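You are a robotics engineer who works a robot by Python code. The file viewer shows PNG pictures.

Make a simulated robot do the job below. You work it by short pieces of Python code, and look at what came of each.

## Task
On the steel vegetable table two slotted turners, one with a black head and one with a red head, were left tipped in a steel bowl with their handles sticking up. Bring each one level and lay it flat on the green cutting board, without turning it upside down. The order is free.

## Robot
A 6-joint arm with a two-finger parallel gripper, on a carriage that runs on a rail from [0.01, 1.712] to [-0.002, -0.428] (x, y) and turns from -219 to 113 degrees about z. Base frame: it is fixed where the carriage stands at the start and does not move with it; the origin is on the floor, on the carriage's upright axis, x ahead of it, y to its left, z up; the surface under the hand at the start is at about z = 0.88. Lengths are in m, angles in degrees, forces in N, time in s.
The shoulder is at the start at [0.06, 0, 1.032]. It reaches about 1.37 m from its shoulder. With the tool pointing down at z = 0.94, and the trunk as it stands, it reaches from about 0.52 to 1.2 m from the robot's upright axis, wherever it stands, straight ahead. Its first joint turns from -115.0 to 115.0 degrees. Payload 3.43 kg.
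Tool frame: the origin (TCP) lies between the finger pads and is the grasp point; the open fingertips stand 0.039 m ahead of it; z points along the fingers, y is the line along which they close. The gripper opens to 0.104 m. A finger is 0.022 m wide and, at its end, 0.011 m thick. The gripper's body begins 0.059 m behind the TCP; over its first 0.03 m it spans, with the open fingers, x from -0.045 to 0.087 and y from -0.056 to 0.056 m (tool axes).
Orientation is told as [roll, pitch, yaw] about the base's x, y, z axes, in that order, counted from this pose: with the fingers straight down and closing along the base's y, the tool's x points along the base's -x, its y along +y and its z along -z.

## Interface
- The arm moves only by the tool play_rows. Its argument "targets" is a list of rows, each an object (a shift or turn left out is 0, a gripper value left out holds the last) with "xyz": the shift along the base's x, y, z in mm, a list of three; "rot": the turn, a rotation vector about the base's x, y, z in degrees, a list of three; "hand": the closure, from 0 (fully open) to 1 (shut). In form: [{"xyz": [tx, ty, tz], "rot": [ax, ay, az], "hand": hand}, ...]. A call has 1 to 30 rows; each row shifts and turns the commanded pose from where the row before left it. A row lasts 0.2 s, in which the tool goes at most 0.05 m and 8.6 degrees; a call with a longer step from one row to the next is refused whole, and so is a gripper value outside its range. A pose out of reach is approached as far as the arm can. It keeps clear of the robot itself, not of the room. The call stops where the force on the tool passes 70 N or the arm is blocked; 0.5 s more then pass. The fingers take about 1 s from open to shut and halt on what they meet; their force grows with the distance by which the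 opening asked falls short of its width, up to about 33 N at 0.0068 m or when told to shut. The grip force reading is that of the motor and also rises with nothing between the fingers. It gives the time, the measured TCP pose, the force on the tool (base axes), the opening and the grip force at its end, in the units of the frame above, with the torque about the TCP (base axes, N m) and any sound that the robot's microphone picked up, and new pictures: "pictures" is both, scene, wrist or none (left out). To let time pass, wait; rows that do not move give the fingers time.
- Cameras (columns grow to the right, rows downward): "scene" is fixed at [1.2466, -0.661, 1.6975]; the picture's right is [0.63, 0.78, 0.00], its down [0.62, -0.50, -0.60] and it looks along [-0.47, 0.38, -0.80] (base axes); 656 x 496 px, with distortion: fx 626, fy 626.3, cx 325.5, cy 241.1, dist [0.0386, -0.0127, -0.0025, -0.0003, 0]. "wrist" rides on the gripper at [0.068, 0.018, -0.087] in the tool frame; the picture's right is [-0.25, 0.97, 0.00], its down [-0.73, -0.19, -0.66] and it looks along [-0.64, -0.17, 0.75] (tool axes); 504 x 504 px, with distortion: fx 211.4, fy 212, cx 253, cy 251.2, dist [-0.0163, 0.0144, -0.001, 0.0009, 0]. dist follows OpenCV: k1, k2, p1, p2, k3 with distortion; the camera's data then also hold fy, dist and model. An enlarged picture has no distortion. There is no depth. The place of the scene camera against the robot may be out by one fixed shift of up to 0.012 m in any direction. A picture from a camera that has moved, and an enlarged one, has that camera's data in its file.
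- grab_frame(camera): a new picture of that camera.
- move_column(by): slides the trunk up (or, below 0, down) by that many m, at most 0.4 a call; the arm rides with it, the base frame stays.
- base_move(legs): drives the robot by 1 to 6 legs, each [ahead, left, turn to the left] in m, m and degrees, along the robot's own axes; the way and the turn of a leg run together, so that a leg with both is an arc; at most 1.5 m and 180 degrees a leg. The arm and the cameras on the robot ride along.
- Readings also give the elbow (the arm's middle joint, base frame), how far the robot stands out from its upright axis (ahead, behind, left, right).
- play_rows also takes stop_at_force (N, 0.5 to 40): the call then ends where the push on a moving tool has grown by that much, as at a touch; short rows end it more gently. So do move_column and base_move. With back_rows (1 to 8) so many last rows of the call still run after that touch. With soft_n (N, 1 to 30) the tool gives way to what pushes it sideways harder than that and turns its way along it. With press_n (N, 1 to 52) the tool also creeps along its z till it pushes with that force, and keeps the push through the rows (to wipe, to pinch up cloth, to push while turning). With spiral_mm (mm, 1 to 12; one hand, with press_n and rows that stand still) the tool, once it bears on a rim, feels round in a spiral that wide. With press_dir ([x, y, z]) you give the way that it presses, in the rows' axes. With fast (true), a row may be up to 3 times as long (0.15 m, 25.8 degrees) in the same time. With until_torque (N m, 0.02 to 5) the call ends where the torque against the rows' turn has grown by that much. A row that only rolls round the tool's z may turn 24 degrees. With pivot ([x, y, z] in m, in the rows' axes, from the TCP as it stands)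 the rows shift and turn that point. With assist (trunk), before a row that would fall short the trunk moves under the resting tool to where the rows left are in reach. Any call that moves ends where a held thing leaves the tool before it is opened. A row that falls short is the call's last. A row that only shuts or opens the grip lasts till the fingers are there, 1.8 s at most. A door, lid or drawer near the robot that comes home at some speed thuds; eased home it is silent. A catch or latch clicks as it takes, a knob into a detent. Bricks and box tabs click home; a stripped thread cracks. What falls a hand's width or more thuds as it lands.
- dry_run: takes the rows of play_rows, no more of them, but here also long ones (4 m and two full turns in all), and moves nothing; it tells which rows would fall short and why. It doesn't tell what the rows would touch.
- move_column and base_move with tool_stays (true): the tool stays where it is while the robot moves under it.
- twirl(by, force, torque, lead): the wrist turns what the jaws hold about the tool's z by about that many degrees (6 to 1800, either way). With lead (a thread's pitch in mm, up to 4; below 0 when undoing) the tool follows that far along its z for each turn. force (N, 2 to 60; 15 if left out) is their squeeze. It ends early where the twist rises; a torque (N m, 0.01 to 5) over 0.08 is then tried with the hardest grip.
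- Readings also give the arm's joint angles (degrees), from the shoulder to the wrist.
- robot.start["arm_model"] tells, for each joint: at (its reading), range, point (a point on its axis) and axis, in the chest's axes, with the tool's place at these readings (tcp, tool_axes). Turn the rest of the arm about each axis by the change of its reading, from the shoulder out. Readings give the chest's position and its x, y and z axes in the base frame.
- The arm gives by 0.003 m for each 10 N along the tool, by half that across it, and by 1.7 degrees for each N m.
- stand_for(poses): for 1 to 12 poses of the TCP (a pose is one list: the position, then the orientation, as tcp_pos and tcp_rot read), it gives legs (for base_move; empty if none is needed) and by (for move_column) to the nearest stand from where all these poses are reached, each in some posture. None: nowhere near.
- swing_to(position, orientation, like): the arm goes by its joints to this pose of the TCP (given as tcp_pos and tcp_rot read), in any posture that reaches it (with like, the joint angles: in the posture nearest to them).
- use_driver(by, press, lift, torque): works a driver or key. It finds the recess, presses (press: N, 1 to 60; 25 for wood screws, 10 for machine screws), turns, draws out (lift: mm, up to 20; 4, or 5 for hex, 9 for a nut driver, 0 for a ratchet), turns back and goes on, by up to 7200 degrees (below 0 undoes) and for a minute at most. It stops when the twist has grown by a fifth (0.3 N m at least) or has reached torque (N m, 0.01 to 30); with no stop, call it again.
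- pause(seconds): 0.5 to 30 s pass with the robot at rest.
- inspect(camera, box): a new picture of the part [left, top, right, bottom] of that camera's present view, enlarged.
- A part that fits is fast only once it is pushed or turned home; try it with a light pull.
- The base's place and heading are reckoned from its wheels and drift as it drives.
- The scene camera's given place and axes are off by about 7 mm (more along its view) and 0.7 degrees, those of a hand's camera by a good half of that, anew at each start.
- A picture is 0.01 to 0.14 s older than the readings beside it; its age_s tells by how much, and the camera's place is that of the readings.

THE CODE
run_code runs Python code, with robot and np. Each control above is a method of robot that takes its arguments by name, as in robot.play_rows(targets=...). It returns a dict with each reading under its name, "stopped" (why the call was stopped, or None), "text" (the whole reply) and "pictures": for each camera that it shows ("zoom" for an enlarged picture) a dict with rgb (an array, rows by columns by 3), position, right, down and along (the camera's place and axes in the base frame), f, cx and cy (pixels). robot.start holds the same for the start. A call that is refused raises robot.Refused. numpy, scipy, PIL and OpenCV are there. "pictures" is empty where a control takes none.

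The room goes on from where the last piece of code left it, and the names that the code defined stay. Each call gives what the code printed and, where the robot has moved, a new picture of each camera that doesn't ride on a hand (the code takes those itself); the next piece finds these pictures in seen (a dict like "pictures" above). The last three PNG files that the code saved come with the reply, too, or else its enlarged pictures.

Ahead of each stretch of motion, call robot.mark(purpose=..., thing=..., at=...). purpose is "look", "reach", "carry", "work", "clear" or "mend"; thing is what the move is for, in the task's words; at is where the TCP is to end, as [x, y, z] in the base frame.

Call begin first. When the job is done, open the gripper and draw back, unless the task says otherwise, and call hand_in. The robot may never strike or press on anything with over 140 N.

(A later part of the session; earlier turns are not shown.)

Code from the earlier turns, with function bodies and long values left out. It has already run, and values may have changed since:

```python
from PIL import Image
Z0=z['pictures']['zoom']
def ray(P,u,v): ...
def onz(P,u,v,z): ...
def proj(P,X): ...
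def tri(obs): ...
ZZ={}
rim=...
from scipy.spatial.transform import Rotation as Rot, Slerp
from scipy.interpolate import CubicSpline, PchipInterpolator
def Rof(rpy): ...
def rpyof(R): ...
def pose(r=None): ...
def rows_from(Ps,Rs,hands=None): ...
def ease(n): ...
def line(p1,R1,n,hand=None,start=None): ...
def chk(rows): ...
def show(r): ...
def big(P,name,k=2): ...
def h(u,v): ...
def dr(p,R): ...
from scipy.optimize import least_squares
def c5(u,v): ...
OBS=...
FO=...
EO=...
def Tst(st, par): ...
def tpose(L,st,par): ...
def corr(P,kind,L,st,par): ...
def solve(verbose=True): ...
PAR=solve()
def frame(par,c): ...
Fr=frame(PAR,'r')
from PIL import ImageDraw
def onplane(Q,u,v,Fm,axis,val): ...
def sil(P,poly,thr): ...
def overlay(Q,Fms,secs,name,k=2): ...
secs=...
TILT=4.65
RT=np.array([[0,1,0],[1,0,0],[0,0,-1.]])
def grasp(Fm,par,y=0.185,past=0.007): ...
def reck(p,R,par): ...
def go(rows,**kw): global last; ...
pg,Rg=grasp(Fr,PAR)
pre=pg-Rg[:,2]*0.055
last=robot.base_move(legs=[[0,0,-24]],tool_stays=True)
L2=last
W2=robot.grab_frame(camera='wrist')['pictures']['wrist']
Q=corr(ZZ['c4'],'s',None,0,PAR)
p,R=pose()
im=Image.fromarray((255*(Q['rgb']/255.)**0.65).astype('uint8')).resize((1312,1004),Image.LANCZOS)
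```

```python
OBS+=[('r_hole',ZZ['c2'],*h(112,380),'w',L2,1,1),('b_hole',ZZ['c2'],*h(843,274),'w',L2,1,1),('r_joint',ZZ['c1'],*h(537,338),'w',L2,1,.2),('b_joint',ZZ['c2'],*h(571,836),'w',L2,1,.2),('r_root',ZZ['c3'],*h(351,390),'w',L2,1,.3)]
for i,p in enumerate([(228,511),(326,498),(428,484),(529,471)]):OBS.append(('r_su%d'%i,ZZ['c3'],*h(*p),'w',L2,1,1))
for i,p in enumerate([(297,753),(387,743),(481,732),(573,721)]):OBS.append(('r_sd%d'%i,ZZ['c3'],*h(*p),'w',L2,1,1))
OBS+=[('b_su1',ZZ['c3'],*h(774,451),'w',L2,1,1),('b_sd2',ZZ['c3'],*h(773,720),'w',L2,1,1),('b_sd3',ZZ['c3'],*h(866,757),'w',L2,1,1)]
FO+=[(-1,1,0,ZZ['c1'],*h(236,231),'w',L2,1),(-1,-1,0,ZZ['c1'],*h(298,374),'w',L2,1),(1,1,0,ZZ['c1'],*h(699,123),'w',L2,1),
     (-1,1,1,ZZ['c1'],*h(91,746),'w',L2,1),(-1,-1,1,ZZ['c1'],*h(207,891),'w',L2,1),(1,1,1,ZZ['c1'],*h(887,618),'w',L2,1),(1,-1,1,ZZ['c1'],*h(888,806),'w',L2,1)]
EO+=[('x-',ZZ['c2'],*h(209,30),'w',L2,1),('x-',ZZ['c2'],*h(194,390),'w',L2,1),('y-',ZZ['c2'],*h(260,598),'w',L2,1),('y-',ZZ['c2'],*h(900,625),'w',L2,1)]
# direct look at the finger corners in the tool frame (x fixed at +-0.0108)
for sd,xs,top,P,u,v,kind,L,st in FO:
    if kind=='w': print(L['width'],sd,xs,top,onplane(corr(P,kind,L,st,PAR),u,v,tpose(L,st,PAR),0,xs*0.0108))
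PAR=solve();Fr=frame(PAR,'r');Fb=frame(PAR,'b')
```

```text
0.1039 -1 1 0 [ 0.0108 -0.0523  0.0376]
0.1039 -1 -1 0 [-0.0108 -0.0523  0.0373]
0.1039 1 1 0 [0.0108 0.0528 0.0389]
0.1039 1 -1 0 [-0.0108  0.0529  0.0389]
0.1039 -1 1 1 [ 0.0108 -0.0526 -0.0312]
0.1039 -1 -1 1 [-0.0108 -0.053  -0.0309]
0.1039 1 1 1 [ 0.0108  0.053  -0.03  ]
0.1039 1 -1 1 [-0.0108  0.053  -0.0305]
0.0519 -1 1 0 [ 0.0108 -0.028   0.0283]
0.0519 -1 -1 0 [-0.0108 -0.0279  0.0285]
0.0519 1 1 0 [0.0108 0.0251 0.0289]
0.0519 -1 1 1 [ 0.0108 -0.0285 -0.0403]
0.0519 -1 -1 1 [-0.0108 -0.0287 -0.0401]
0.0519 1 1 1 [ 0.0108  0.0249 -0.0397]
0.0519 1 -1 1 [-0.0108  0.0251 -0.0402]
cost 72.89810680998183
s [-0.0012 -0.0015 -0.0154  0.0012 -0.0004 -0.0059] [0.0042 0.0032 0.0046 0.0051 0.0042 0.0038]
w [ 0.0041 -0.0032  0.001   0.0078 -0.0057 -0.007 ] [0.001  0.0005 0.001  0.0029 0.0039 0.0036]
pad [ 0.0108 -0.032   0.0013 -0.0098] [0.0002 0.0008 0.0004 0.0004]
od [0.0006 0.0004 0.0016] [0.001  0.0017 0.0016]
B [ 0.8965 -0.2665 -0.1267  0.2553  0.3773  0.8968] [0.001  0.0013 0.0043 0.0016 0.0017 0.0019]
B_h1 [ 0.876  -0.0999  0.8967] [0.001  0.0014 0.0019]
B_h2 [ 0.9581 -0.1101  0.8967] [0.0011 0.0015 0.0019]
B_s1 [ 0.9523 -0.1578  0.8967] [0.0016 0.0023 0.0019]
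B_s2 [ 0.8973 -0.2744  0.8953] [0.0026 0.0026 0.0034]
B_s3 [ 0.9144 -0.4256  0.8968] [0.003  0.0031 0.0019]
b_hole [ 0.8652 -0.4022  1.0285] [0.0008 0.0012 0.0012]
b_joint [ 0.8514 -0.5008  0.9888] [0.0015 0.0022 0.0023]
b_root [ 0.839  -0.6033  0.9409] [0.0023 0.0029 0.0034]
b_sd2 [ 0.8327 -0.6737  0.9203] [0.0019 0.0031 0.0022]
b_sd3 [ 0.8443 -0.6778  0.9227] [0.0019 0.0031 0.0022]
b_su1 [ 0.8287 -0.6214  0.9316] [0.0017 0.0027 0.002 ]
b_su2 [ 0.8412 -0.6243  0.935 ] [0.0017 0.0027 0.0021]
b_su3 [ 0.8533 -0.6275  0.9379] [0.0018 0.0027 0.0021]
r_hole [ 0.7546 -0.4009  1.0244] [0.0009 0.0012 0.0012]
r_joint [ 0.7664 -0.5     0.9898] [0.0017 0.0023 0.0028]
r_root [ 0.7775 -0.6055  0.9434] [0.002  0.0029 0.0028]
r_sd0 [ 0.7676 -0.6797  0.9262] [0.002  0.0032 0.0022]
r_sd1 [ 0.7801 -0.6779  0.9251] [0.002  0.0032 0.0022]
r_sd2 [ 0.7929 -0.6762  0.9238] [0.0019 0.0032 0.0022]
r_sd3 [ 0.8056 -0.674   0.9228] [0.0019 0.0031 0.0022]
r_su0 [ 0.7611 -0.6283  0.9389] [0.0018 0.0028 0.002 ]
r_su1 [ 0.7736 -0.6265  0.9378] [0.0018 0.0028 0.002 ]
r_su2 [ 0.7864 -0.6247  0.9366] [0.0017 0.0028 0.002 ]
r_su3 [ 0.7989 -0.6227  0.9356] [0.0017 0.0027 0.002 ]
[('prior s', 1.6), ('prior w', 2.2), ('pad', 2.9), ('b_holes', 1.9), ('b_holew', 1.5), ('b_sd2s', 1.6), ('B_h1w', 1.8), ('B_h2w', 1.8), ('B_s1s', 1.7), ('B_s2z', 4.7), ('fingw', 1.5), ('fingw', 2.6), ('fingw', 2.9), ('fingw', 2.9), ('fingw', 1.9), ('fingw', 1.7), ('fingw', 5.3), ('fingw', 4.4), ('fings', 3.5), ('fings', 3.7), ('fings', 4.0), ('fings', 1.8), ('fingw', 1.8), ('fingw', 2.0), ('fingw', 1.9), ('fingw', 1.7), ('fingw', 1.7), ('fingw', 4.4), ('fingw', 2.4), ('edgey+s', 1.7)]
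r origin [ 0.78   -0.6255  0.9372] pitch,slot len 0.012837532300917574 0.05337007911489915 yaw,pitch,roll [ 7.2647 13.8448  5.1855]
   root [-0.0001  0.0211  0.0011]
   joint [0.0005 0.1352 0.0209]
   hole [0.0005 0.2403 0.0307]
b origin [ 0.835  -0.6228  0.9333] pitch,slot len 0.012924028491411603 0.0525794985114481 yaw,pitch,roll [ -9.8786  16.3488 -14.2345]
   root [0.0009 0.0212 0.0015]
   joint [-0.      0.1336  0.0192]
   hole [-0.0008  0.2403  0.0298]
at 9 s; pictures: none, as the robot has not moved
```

```python
def solve(verbose=True):
    names=sorted({o[0] for o in OBS})
    def unpack(x):
        par=dict(s=x[:6],w=x[6:12],pad=x[12:17],od=x[17:20],B=x[20:26])
        par['X']={n:x[26+3*i:29+3*i] for i,n in enumerate(names)};return par
    def ang(Q,u,v,Xw):
        o,r=ray(Q,u,v);d=Xw-o;return np.cross(r,d/np.linalg.norm(d))
    def res(x,lab=False):
        par=unpack(x);E=[];Lb=[]
        def add(l,e):E.append(np.atleast_1d(e));Lb.append(l)
        add('prior s',par['s']/np.r_[[.01]*3,[.012]*3]);add('prior w',par['w']/np.r_[[.004]*3,[.007]*3])
        add('pad',(par['pad']-[.011,-.03,0,0,0])/[.001,.02,.001,.02,.003]);add('od',par['od']/[.003,.003,.01])
        for n,P,u,v,kind,L,st,wg in OBS:
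            add(n+kind,ang(corr(P,kind,L,st,par),u,v,par['X'][n])*wg/(0.0005 if kind=='s' else 0.0015))
        for n in names:
            if n.startswith('B_'): add(n+'z',(par['X'][n][2]-par['B'][5])/0.0005)
        for sd,xs,top,P,u,v,kind,L,st in FO:
            p,R=tpose(L,st,par);cl=(L['width']<0.09)
            q=p+R@np.array([xs*par['pad'][0],sd*(L['width']/2+par['pad'][2])+cl*par['pad'][4],(par['pad'][1] if top else .039)+cl*par['pad'][3]])
            add('fing'+kind,ang(corr(P,kind,L,st,par),u,v,q)/(0.001 if kind=='s' else 0.003))
        cx,cy,yaw,Wd,Ln,z=par['B'];Rb=Rot.from_rotvec([0,0,yaw]).as_matrix()
        for e,P,u,v,kind,L,st in EO:
            q=Rb.T@(onz(corr(P,kind,L,st,par),u,v,z)-[cx,cy,z]);sg=1 if e[1]=='+' else -1
            add('edge'+e+kind,((q[0]-sg*Wd/2) if e[0]=='x' else (q[1]-sg*Ln/2))/0.0012)
        return (E,Lb) if lab else np.concatenate(E)
    x0=np.r_[PAR['s'],PAR['w'],.011,-.03,0,-.0095,-.0017,0,0,0,PAR['B']]
    for n in names: x0=np.r_[x0,PAR['X'][n] if n in PAR['X'] else tri([(o[1],o[2],o[3]) for o in OBS if o[0]==n])[0]]
    s=least_squares(res,x0,x_scale=0.01,max_nfev=10)
    par=unpack(s.x);sd=unpack(np.sqrt(np.diag(np.linalg.inv(s.jac.T@s.jac))))
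    if verbose:
        print('cost',s.cost)
        for k in('s','w','pad','od','B'):print(k,par[k],sd[k])
        for n in names:
            if 'hole' in n or 'joint' in n:print(n,par['X'][n],sd['X'][n])
        E,Lb=res(s.x,True);print([(l,round(float(np.linalg.norm(e)),1)) for e,l in zip(E,Lb) if np.linalg.norm(e)>1.5])
    return par
PAR=solve();Fr=frame(PAR,'r');Fb=frame(PAR,'b')
def tipz(w): return 0.039-0.182*(0.1039-w)
def grasp(Fm,c,par,y=0.185,past=0.0065):
    o,M=Fm;zh=(M.T@(par['X'][c+'_hole']-o))
    M=M@Rot.from_rotvec([(zh[2]-0.029)/0.24,0,-zh[0]/0.24]).as_matrix()
    Mr=M@Rot.from_euler('x',TILT,degrees=True).as_matrix();R=Mr@RT
    cc=o+M@np.array([0,y,0.0205]);p=cc-R[:,2]*(tipz(0.024)-past)-R[:,1]*par['pad'][4]
    return p,R,(o,M)
pg,Rg,Fr2=grasp(Fr,'r',PAR);pgr,Rgr=reck(pg,Rg,PAR)
p,R=pose();print(pgr,rpyof(Rgr),R.T@(pgr-p))
overlay(corr(ZZ['c2'],'w',L2,1,PAR),[Fr2,grasp(Fb,'b',PAR)[2]],secs,'o1.png')
```

```text
cost 13.389419976986433
s [-0.0002  0.002  -0.0128 -0.0061 -0.0021 -0.0036] [0.0032 0.0028 0.0031 0.0038 0.0033 0.003 ]
w [ 0.0019 -0.0042  0.0038  0.0075  0.0016 -0.0022] [0.0005 0.0004 0.0006 0.002  0.0025 0.0025]
pad [ 0.0107 -0.0299  0.0005 -0.0095 -0.0015] [0.0001 0.0004 0.0002 0.0002 0.0002]
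od [0.0008 0.0007 0.0004] [0.0009 0.0014 0.0014]
B [ 0.8957 -0.2677 -0.1274  0.2574  0.3774  0.8904] [0.0007 0.0009 0.0034 0.0012 0.0012 0.0012]
b_hole [ 0.8641 -0.4033  1.0243] [0.0005 0.0007 0.0007]
b_joint [ 0.8495 -0.5026  0.9819] [0.0012 0.0015 0.0019]
r_hole [ 0.7529 -0.4015  1.0201] [0.0007 0.0008 0.0008]
r_joint [ 0.7634 -0.5017  0.9821] [0.0014 0.0016 0.0021]
[('prior w', 1.9)]
r origin [ 0.7767 -0.6281  0.9297] pitch,slot len 0.012997258781020269 0.05418244377647332 yaw,pitch,roll [ 6.8266 14.3748  5.0837]
   root [-0.0002  0.0208  0.0003]
   joint [0.0001 0.1361 0.0193]
   hole [0.0006 0.2431 0.0312]
b origin [ 0.8323 -0.6253  0.9259] pitch,slot len 0.012965442830097295 0.05356820882122613 yaw,pitch,roll [-10.0421  16.816  -14.1003]
   root [0.0004 0.021  0.0004]
   joint [0.     0.1347 0.0183]
   hole [-0.      0.243   0.0303]
[ 0.7613 -0.4621  1.0137] [ -5.2615  19.5116 -83.8264] [-0.0061 -0.0006  0.0704]
at 9 s; pictures: o1.png
```

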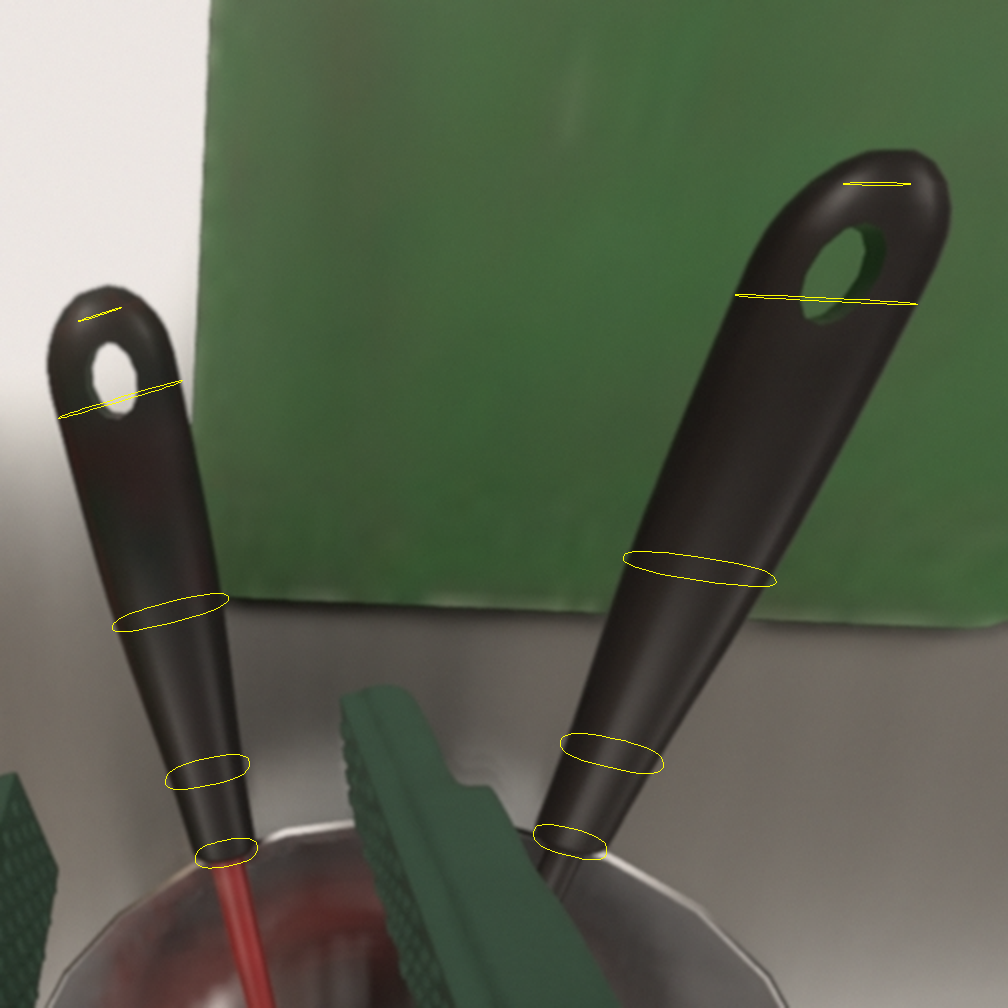

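```python
pg,Rg,Fr2=grasp(Fr,'r',PAR,y=0.19);pgr,Rgr=reck(pg,Rg,PAR)
robot.mark(purpose='reach',thing='slotted turner with the red head',at=[float(x) for x in pgr])
rows=line(pgr,Rgr,6)
for r,hd in zip(rows,[.5,.54,.58,.62,.62,.62]): r['hand']=hd
rows+=[{'hand':0.72},{'hand':0.78},{'hand':1.0}]
go(rows);L3=last
print('err',pose()[1].T@(pose()[0]-pgr))
W3=robot.grab_frame(camera='wrist')['pictures']['wrist']
secs=[(0.137,0.0185,0.008,0.006),(0.16,0.0195,0.01,0.007),(0.2,0.021,0.012,0.0075),(0.243,0.0225,0.0115,0.0065),(0.257,0.023,0.004,0.003)]
overlay(corr(W3,'w',L3,1,PAR),[Fr2],secs,'w3.png')
ZZ['g1']=robot.inspect(camera='scene',box=[10,180,330,460])['pictures']['zoom'];Image.fromarray(ZZ['g1']['rgb']).save('g1.png')
```

```text
9 rows, max step 17.688320801226734 0.23491052302292598
{'stopped': None, 'clock': 11.3, 'tcp_pos': [0.7601, -0.4571, 1.0162], 'tcp_rot': [-5.1, 19.3, -83.9], 'wrist_force': [-0.4, 0.4, 0.1], 'ft_torque': [0.02, 0.01, -0.02], 'width': 0.024, 'finger_force': 32.9, 'joint angles': [10.6, 44.3, 0.0, 88.0, 12.3, 64.9, 41.8]}
err [ 0.0006 -0.0007 -0.001 ]
at 11 s; pictures: scene, w3.png, g1.png
```

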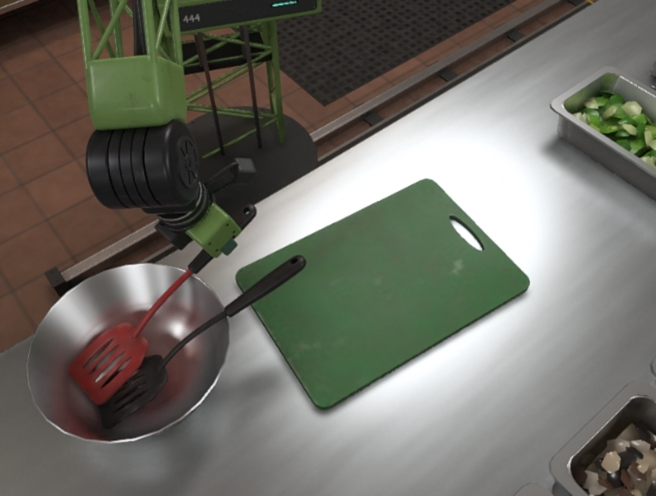

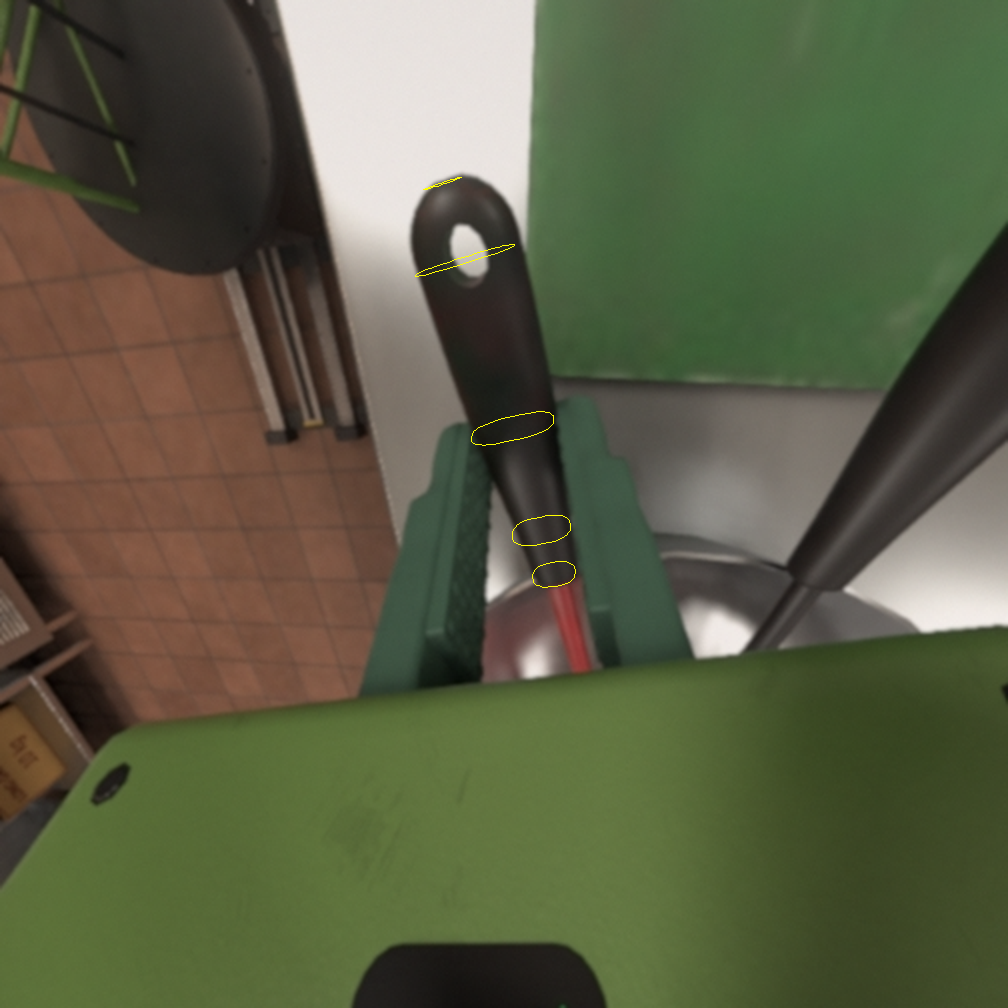

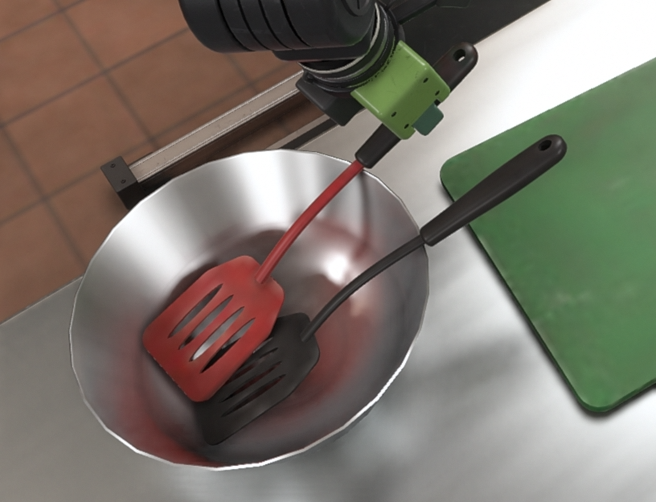

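```python
from scipy.spatial import cKDTree
def cloud():
    P=[]
    for y in np.arange(-0.072,0.0285,0.004):
        hw=0.038 if y<0.005 else 0.038-(y-0.005)*0.65
        for x in np.linspace(-hw,hw,15):P.append([x,y,-0.0025])
    for y in np.arange(0.028,0.135,0.004):
        t=(y-0.02)/0.115;P.append([0,y,0.0185*(1-(1-t)**2.2)-0.003])
    S=np.array(secs)
    for y in np.arange(0.137,0.258,0.004):
        zc,a,b=[np.interp(y,S[:,0],S[:,i]) for i in(1,2,3)]
        for t in np.linspace(0,2*np.pi,12,endpoint=False):P.append([a*np.cos(t),y,zc+b*np.sin(t)])
    return np.array(P)
CL=cloud()
Qz=corr(Z0,'s',None,0,PAR);zr=0.978
Q=np.array([onz(Qz,u,v,zr) for u,v in rim])[:,:2];s=np.linalg.lstsq(np.c_[2*Q,np.ones(len(Q))],(Q**2).sum(1),rcond=None)[0];bc=s[:2];br=np.sqrt(s[2]+bc@bc);print(bc,br)
BOWL=np.array([[bc[0]+(br-(zr-z)*0.5)*np.cos(t),bc[1]+(br-(zr-z)*0.5)*np.sin(t),z] for z in np.linspace(0.89,zr,20) for t in np.linspace(0,2*np.pi,180)])
Fb2=grasp(Fb,'b',PAR)[2]
BLK=Fb2[0]+CL@Fb2[1].T
def inhand(Fm,L):
    p,R=tpose(L,1,PAR);return R.T@(Fm[0]-p),R.T@Fm[1]
def place(H,off,along=0.0):
    cx,cy,yaw,Wd,Ln,z=PAR['B'];Rb=Rot.from_rotvec([0,0,yaw]).as_matrix()
    M=Rb@Rot.from_euler('x',-TILT,degrees=True).as_matrix()
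    o=np.array([cx,cy,z])+Rb@np.array([off,along,0])-M@np.array([0,0.093,0.01]);o[2]=z-(CL@M.T)[:,2].min()
    R=M@H[1].T;return o-R@H[0],R
def spline(wps,n):
    P=np.array([w[0] for w in wps]);Rn=wps[-1][1]
    V=np.array([Rot.from_matrix(w[1]@Rn.T).as_rotvec() for w in wps])
    Y=np.c_[P,V*0.2];d=np.r_[0,np.cumsum(np.linalg.norm(np.diff(Y,axis=0),axis=1))]
    Ys=PchipInterpolator(d,Y)(ease(n)*d[-1])
    return list(Ys[:,:3]),[Rot.from_rotvec(v/0.2).as_matrix()@Rn for v in Ys[:,3:]]
def clear(Ps,Rs,H,obs):
    T=[cKDTree(o) for o in obs]
    for p,R in zip(Ps,Rs):
        C=p+(H[0]+CL@H[1].T)@R.T
        print(p,rpyof(R).round(1),[round(float(t.query(C)[0].min()),3) for t in T],'low',round(C[:,2].min(),3))
def torows(Ps,Rs,hands=None):
    Z=[reck(p,R,PAR) for p,R in zip(Ps,Rs)];return rows_from([z[0] for z in Z],[z[1] for z in Z],hands)
Hr=inhand(Fr2,L3);pp,Rp=place(Hr,-0.064);print(pp,rpyof(Rp))
wps=[tpose(L3,1,PAR),([0.761,-0.450,1.046],Rof([-3,13,-84.5])),([0.764,-0.415,1.066],Rof([0,3,-87])),([0.778,-0.32,1.066],Rof([0,0,-92])),([0.796,-0.22,1.052],Rp),([0.815,-0.175,1.0],Rp),(pp+[0,0,0.02],Rp)]
Ps,Rs=spline(wps,17);clear(Ps,Rs,Hr,[BOWL,BLK])
```

```text
[ 0.8083 -0.6201] 0.1235602850044786
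[ 0.8455 -0.1622  0.9192] [  0.1861  -0.2043 -97.3896]
[ 0.7611 -0.4561  1.0162] [ -5.1  19.3 -83.9] [0.001, 0.003] low 0.906
[ 0.761  -0.4556  1.0251] [ -4.6  17.8 -83.9] [0.002, 0.018] low 0.921
[ 0.761  -0.4522  1.0405] [ -3.5  14.6 -84.3] [0.007, 0.043] low 0.951
[ 0.7615 -0.4412  1.056 ] [ -1.7   8.9 -85.2] [0.027, 0.069] low 0.993
[ 0.7635 -0.4199  1.0656] [ -0.1   3.5 -86.7] [0.059, 0.084] low 1.026
[ 0.7663 -0.396   1.066 ] [  0.    1.9 -88.1] [0.065, 0.083] low 1.031
[ 0.7704 -0.3673  1.066 ] [  0.    0.8 -89.6] [0.059, 0.075] low 1.034
[ 0.7752 -0.3372  1.066 ] [ -0.    0.2 -91.1] [0.058, 0.066] low 1.036
[ 0.7798 -0.3083  1.0658] [  0.   -0.  -92.7] [0.06, 0.06] low 1.037
[ 0.7844 -0.2786  1.0635] [  0.1  -0.1 -94.6] [0.06, 0.055] low 1.035
[ 0.7894 -0.2495  1.0592] [  0.1  -0.2 -96.4] [0.059, 0.051] low 1.03
[ 0.7949 -0.2239  1.0532] [  0.2  -0.2 -97.4] [0.055, 0.047] low 1.024
[ 0.8015 -0.2017  1.04  ] [  0.2  -0.2 -97.4] [0.05, 0.041] low 1.011
[ 0.8093 -0.1825  1.0156] [  0.2  -0.2 -97.4] [0.051, 0.034] low 0.987
[ 0.8189 -0.1719  0.9911] [  0.2  -0.2 -97.4] [0.059, 0.038] low 0.962
[ 0.8311 -0.1651  0.9661] [  0.2  -0.2 -97.4] [0.075, 0.055] low 0.937
[ 0.8405 -0.1626  0.9483] [  0.2  -0.2 -97.4] [0.086, 0.069] low 0.92
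[ 0.8455 -0.1622  0.9392] [  0.2  -0.2 -97.4] [0.091, 0.078] low 0.91
at 11 s; pictures: none, as the robot has not moved
```

```python
robot.mark(purpose='carry',thing='slotted turner with the red head',at=[float(x) for x in reck(pp,Rp,PAR)[0]])
Ps,Rs=spline(wps[:3],6)
go(torows(Ps,Rs));L4=last
def held(H,L):
    p,R=tpose(L,1,PAR);return p+R@H[0],R@H[1]
def ov2(Q,Fms,name,k=2):
    overlay(Q,Fms,secs,name,k);im=Image.open(name);d=ImageDraw.Draw(im)
    for o,M in Fms:
        for i in range(4):
            for y in(0,-0.054):
                u,v=proj(Q,o+M@np.array([(i-1.5)*0.013,y,0]))[0]*k+(k-1)/2;d.ellipse([u-3,v-3,u+3,v+3],outline=(255,255,0))
    im.save(name)
ZZ['g2']=robot.inspect(camera='scene',box=[10,150,330,450])['pictures']['zoom']
ov2(corr(ZZ['g2'],'s',None,0,PAR),[held(Hr,L4),Fb2],'g2.png')
W4=robot.grab_frame(camera='wrist')['pictures']['wrist'];overlay(corr(W4,'w',L4,1,PAR),[held(Hr,L4)],secs,'w4.png')
```

```text
6 rows, max step 16.53937886225031 4.5067404285370545
{'stopped': None, 'clock': 13.0, 'tcp_pos': [0.7629, -0.415, 1.0662], 'tcp_rot': [0.0, 3.3, -87.2], 'wrist_force': [0.2, -0.2, -1.0], 'ft_torque': [0.06, -0.03, 0.01], 'width': 0.024, 'finger_force': 32.8, 'joint angles': [5.9, 36.5, 0.0, 96.3, 3.7, 49.0, 55.2]}
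at 13 s; pictures: scene, g2.png, w4.png
```

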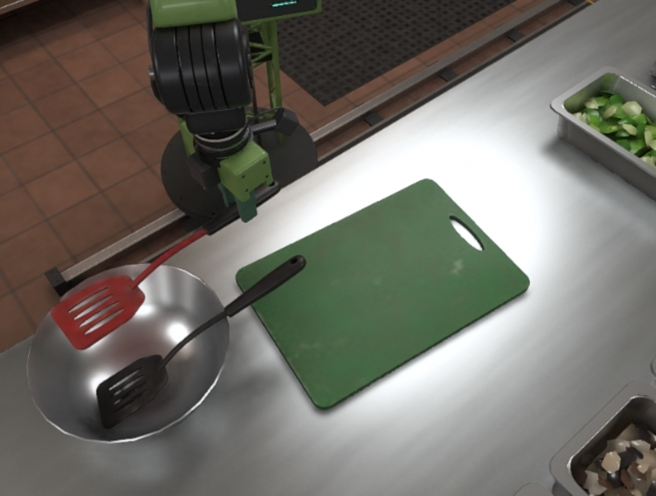

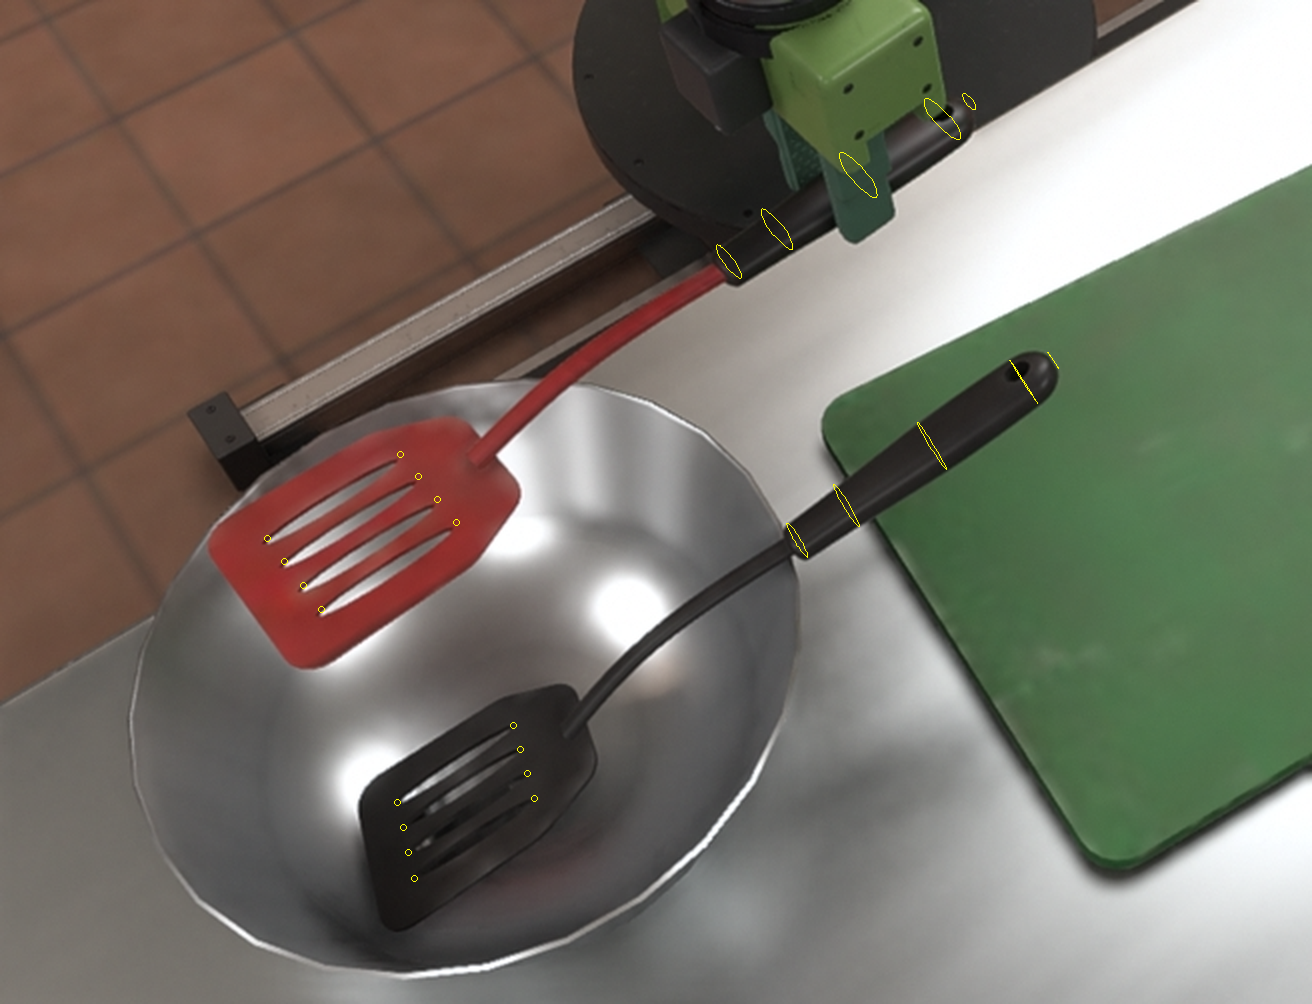

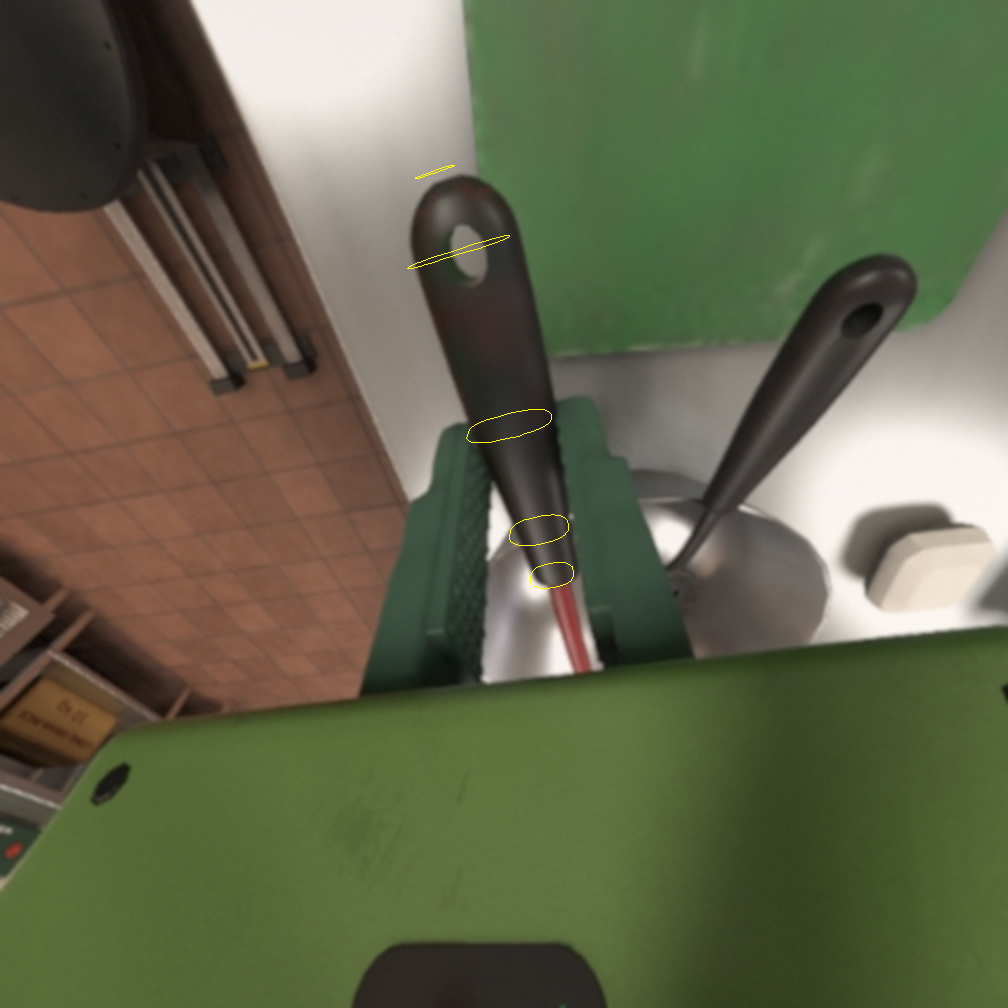

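```python
Ps,Rs=spline([tpose(last,1,PAR)]+wps[3:-1]+[(pp+[0,0,0.013],Rp)],14)
go(torows(Ps,Rs))
assert not last['stopped'] and last['width']>0.02
ppr,Rpr=reck(pp,Rp,PAR)
d=ppr-pose()[0];print(d)
rows=[{'xyz':[float(d[0]*500),float(d[1]*500),float((d[2]*1000+4)/2)]}]*2+[{'xyz':[0,0,-1.2]}]*7
go(rows,stop_at_force=3);L5=last
print(last['text'],ppr)
ZZ['p1']=robot.inspect(camera='scene',box=[225,170,545,420])['pictures']['zoom'];big(ZZ['p1'],'p1.png')
W5=robot.grab_frame(camera='wrist')['pictures']['wrist'];big(W5,'w5.png')
```

```text
14 rows, max step 31.77832833950779 1.9712776865145316
{'stopped': None, 'clock': 16.2, 'tcp_pos': [0.8477, -0.1647, 0.9312], 'tcp_rot': [0.0, -0.1, -97.3], 'wrist_force': [-0.9, -0.4, 0.3], 'ft_torque': [0.11, -0.01, -0.02], 'width': 0.024, 'finger_force': 33.2, 'joint angles': [-13.7, 43.4, 0.0, 102.4, -0.2, 34.1, 87.4]}
[-0.003   0.0014 -0.012 ]
9 rows, max step 4.343027197960597 0.0
{'stopped': "stopped in row 7: the force on the tool changed by as much as was asked; the commanded pose now lies on the row's line, as far along as the tool got", 'clock': 18.1, 'tcp_pos': [0.842, -0.1625, 0.9206], 'tcp_rot': [0.0, -0.2, -97.4], 'wrist_force': [-0.7, 0.9, 1.0], 'ft_torque': [-0.01, -0.04, -0.04], 'width': 0.024, 'finger_force': 33.0, 'joint angles': [-13.9, 43.9, 0.0, 103.3, -0.4, 32.8, 87.8]}
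clock: 18.1
tcp_pos: [0.842, -0.1625, 0.9206]
tcp_rot: [0.0, -0.2, -97.4]
wrist_force: [-0.7, 0.9, 1.0]
ft_torque: [-0.01, -0.04, -0.04]
width: 0.024
finger_force: 33.0
joint angles: [-13.9, 43.9, 0.0, 103.3, -0.4, 32.8, 87.8]
elbow: [0.5561, -0.1123, 1.4952]
joints allow a turn about the tool's z of: [80.0, -260.0]
trunk travel left (down, up): [-0.647, 0.343]
robot x, y, heading: [0.0025, 0.0013, -23.8]
stands out: [0.905, 0.896, 1.835, 0.657]
chest position: [0.0001, 0.0, 1.0321]
chest axes: [[0.9152, -0.403, 0.0], [0.403, 0.9152, 0.0], [0.0, 0.0, 1.0]]
stopped in row 7: the force on the tool changed by as much as was asked; the commanded pose now lies on the row's line, as far along as the tool got [ 0.8447 -0.1633  0.9192]
at 18 s; pictures: scene, p1.png, w5.png
```

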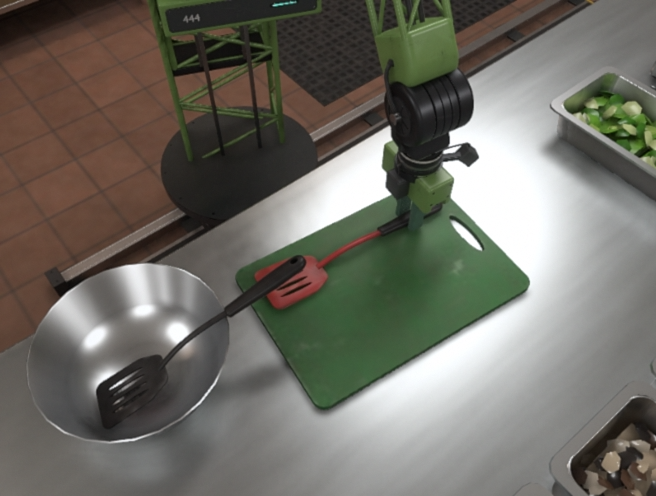

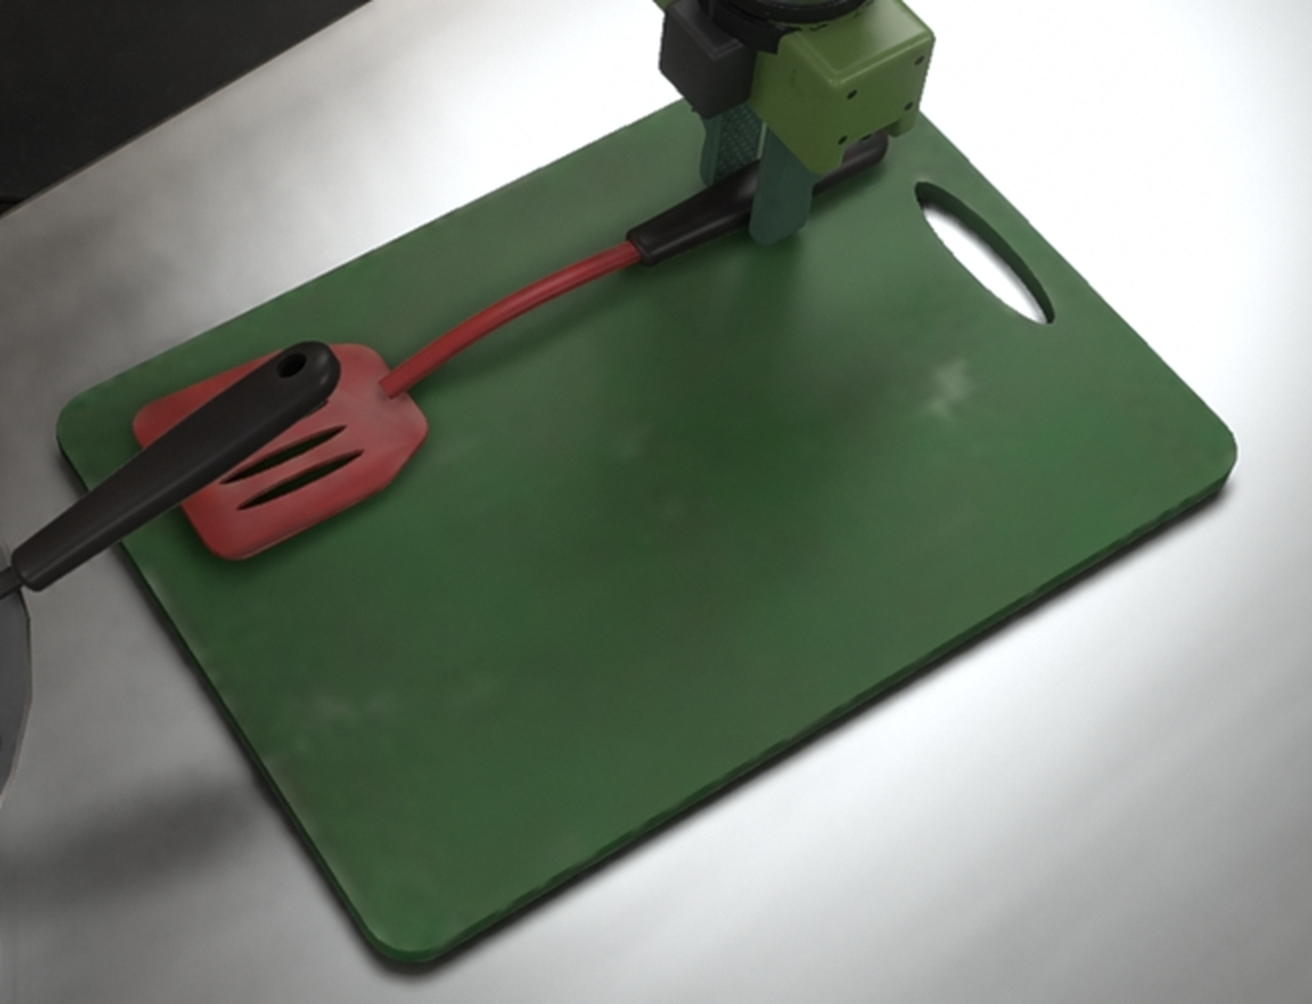

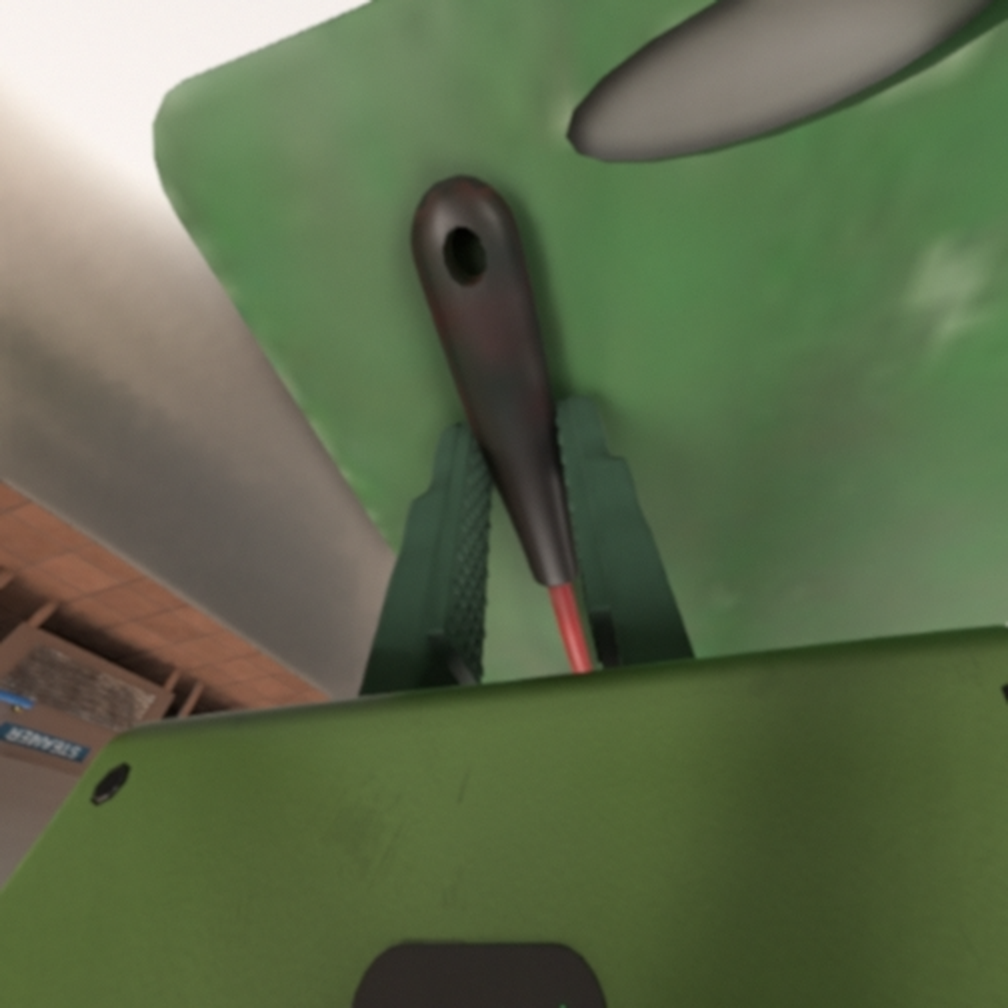

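```python
p,R=pose()
robot.mark(purpose='clear',thing='slotted turner with the red head',at=[float(x) for x in p+[0,0,0.045]])
go([{'hand':0.735},{'xyz':[0,0,1.2],'hand':0.68},{'xyz':[0,0,2.8],'hand':0.62},{'xyz':[0,0,9],'hand':0.56},{'xyz':[0,0,16],'hand':0.5},{'xyz':[0,0,16],'hand':0.5}])
assert not last['stopped']
pg,Rg,Fb2=grasp(Fb,'b',PAR,y=0.19);pre=pg-Rg[:,2]*0.05;print(pg,rpyof(Rg),pre)
p0,Ra=tpose(last,1,PAR)
def mix(Ra,Rb,t): return Rot.from_rotvec(t*Rot.from_matrix(Rb@Ra.T).as_rotvec()).as_matrix()@Ra
Ps,Rs=spline([(p0,Ra),([0.843,-0.225,1.048],mix(Ra,Rg,.2)),([0.842,-0.35,1.10],mix(Ra,Rg,.65)),([0.84,-0.445,1.093],mix(Ra,Rg,.95)),(pre,Rg)],12)
robot.mark(purpose='reach',thing='slotted turner with the black head',at=[float(x) for x in reck(pg,Rg,PAR)[0]])
go(torows(Ps,Rs));L6=last
W6=robot.grab_frame(camera='wrist')['pictures']['wrist'];ov2(corr(W6,'w',L6,1,PAR),[Fb2],'w6.png')
ZZ['d1']=robot.inspect(camera='wrist',box=[140,80,410,350])['pictures']['zoom'];big(ZZ['d1'],'d1.png')
ZZ['d2']=robot.inspect(camera='scene',box=[225,170,545,420])['pictures']['zoom'];Image.fromarray(ZZ['d2']['rgb']).save('d2.png')
Q=corr(ZZ['d1'],'w',L6,1,PAR)
for n in PAR['X']:
    if n.startswith('b_'):print(n,proj(Q,PAR['X'][n])*2+.5)
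print(reck(pre,Rg,PAR)[0])
```

```text
6 rows, max step 16.0 0.0
{'stopped': None, 'clock': 19.8, 'tcp_pos': [0.8425, -0.1622, 0.9666], 'tcp_rot': [0.0, -0.2, -97.4], 'wrist_force': [-0.2, -0.5, 0.1], 'ft_torque': [0.0, 0.01, 0.0], 'width': 0.0516, 'finger_force': 0.1, 'joint angles': [-13.9, 41.0, 0.0, 102.2, -0.4, 36.7, 87.7]}
[ 0.8538 -0.4573  1.0173] [ 14.529   21.6196 -98.7406] [ 0.8387 -0.473   1.0623]
12 rows, max step 39.29812543365892 3.4671839560400195
{'stopped': None, 'clock': 22.7, 'tcp_pos': [0.8373, -0.4753, 1.0617], 'tcp_rot': [14.6, 21.4, -98.9], 'wrist_force': [-0.3, 0.3, 0.4], 'ft_torque': [0.02, 0.02, -0.02], 'width': 0.0516, 'finger_force': 0.1, 'joint angles': [12.1, 42.4, 0.0, 86.8, 33.1, 51.7, 44.8]}
b_hole [[343.8557 109.3909]]
b_joint [[484.2877 617.5059]]
b_root [[551.1474 848.7267]]
b_sd2 [[596.1731 962.4101]]
b_sd3 [[627.8699 960.2824]]
b_su1 [[540.9723 887.1564]]
b_su2 [[577.3194 881.8644]]
b_su3 [[613.2823 877.2216]]
[ 0.8377 -0.4741  1.0623]
at 23 s; pictures: scene, w6.png, d1.png, d2.png
```

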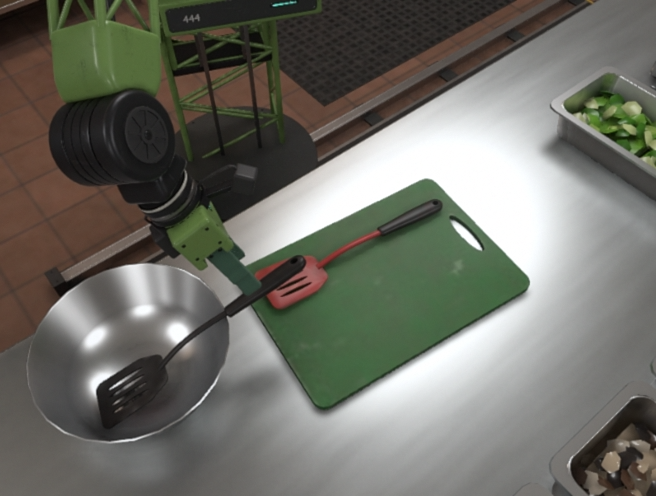

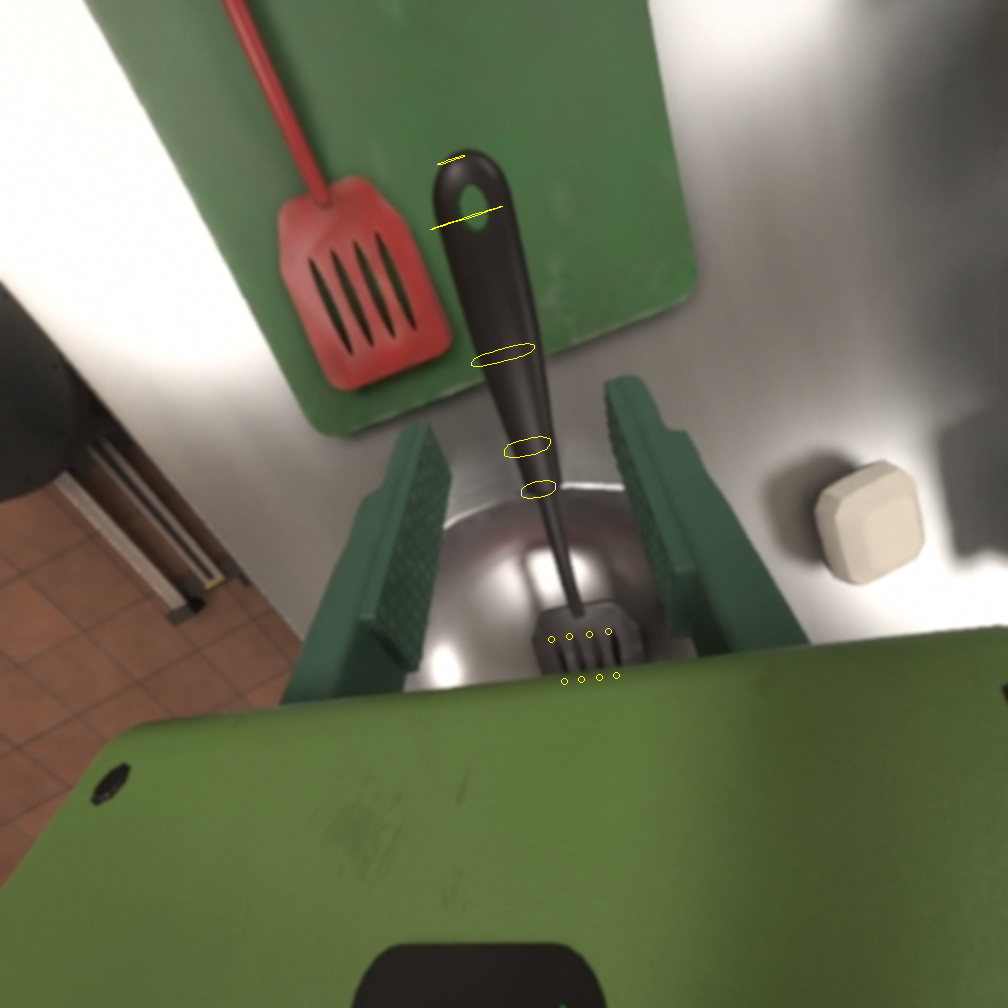

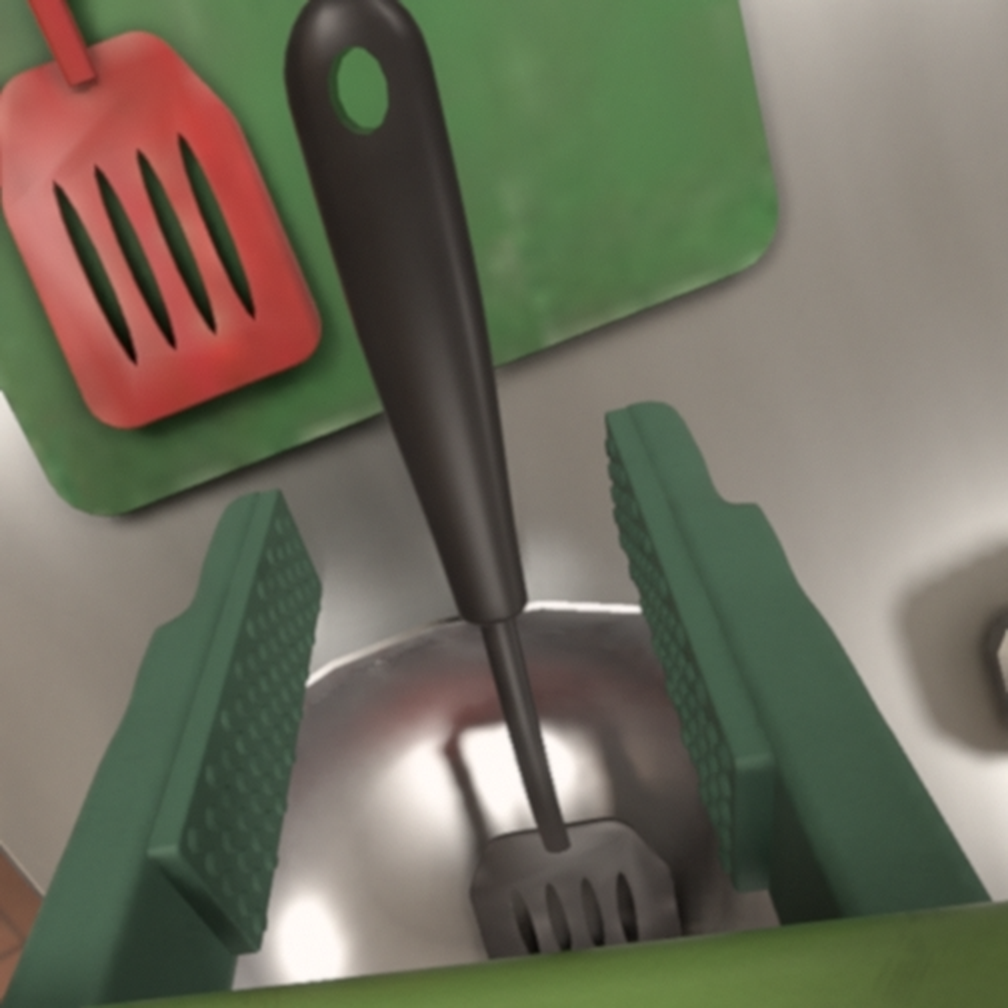

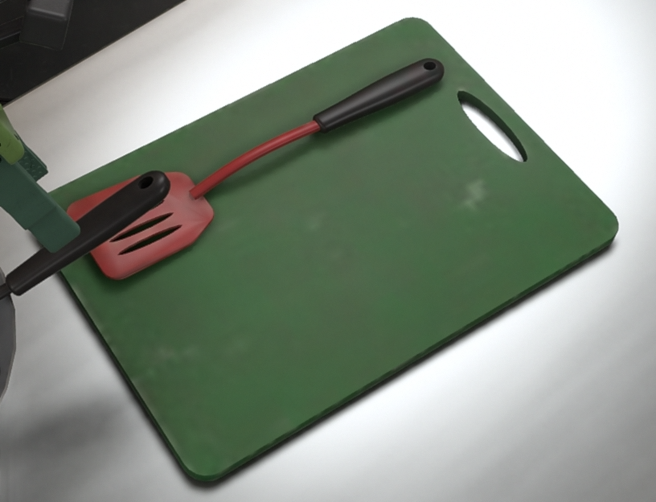

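```python
Q=corr(ZZ['d1'],'w',L6,1,PAR)
dh=onplane(Q,*h(359,91),Fb2,2,0.029);dj=onplane(Q,*h(492,607),Fb2,2,0.0185);print(dh,dj)
dx=(dh[0]+dj[0])/2;dy=dh[1]-0.243
Fb3=(Fb2[0]+Fb2[1]@np.array([dx,dy,0])*0.8,Fb2[1])
pg3=pg+Fb3[0]-Fb2[0];pgr,Rgr=reck(pg3,Rg,PAR)
p,R=pose();print(R.T@(pgr-p))
robot.mark(purpose='reach',thing='slotted turner with the black head',at=[float(x) for x in pgr])
rows=line(pgr,Rgr,5)
for r,hd in zip(rows,[.52,.56,.6,.62,.62]): r['hand']=hd
rows+=[{'hand':0.72},{'hand':0.78},{'hand':1.0}]
go(rows);L7=last
print('err',pose()[1].T@(pose()[0]-pgr))
W7=robot.grab_frame(camera='wrist')['pictures']['wrist']
Image.fromarray(np.hstack([W3['rgb'][70:350,160:360],W7['rgb'][70:350,160:360]])).resize((1200,840),Image.LANCZOS).save('w7.png')
ZZ['g3']=robot.inspect(camera='scene',box=[10,180,330,460])['pictures']['zoom'];ov2(corr(ZZ['g3'],'s',None,0,PAR),[Fb2],'g3.png')
```

```text
[0.003  0.2448 0.029 ] [0.0026 0.1381 0.0185]
[0.003  0.0024 0.0501]
8 rows, max step 16.736849904905664 0.09333849376337902
{'stopped': None, 'clock': 25.1, 'tcp_pos': [0.8563, -0.4573, 1.0192], 'tcp_rot': [14.5, 21.8, -98.5], 'wrist_force': [-0.5, -0.3, 0.2], 'ft_torque': [-0.02, -0.04, 0.01], 'width': 0.0238, 'finger_force': 32.5, 'joint angles': [10.5, 44.9, 0.0, 87.5, 35.1, 48.7, 43.3]}
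err [ 0.0007  0.0012 -0.0004]
at 25 s; pictures: scene, w7.png, g3.png
```

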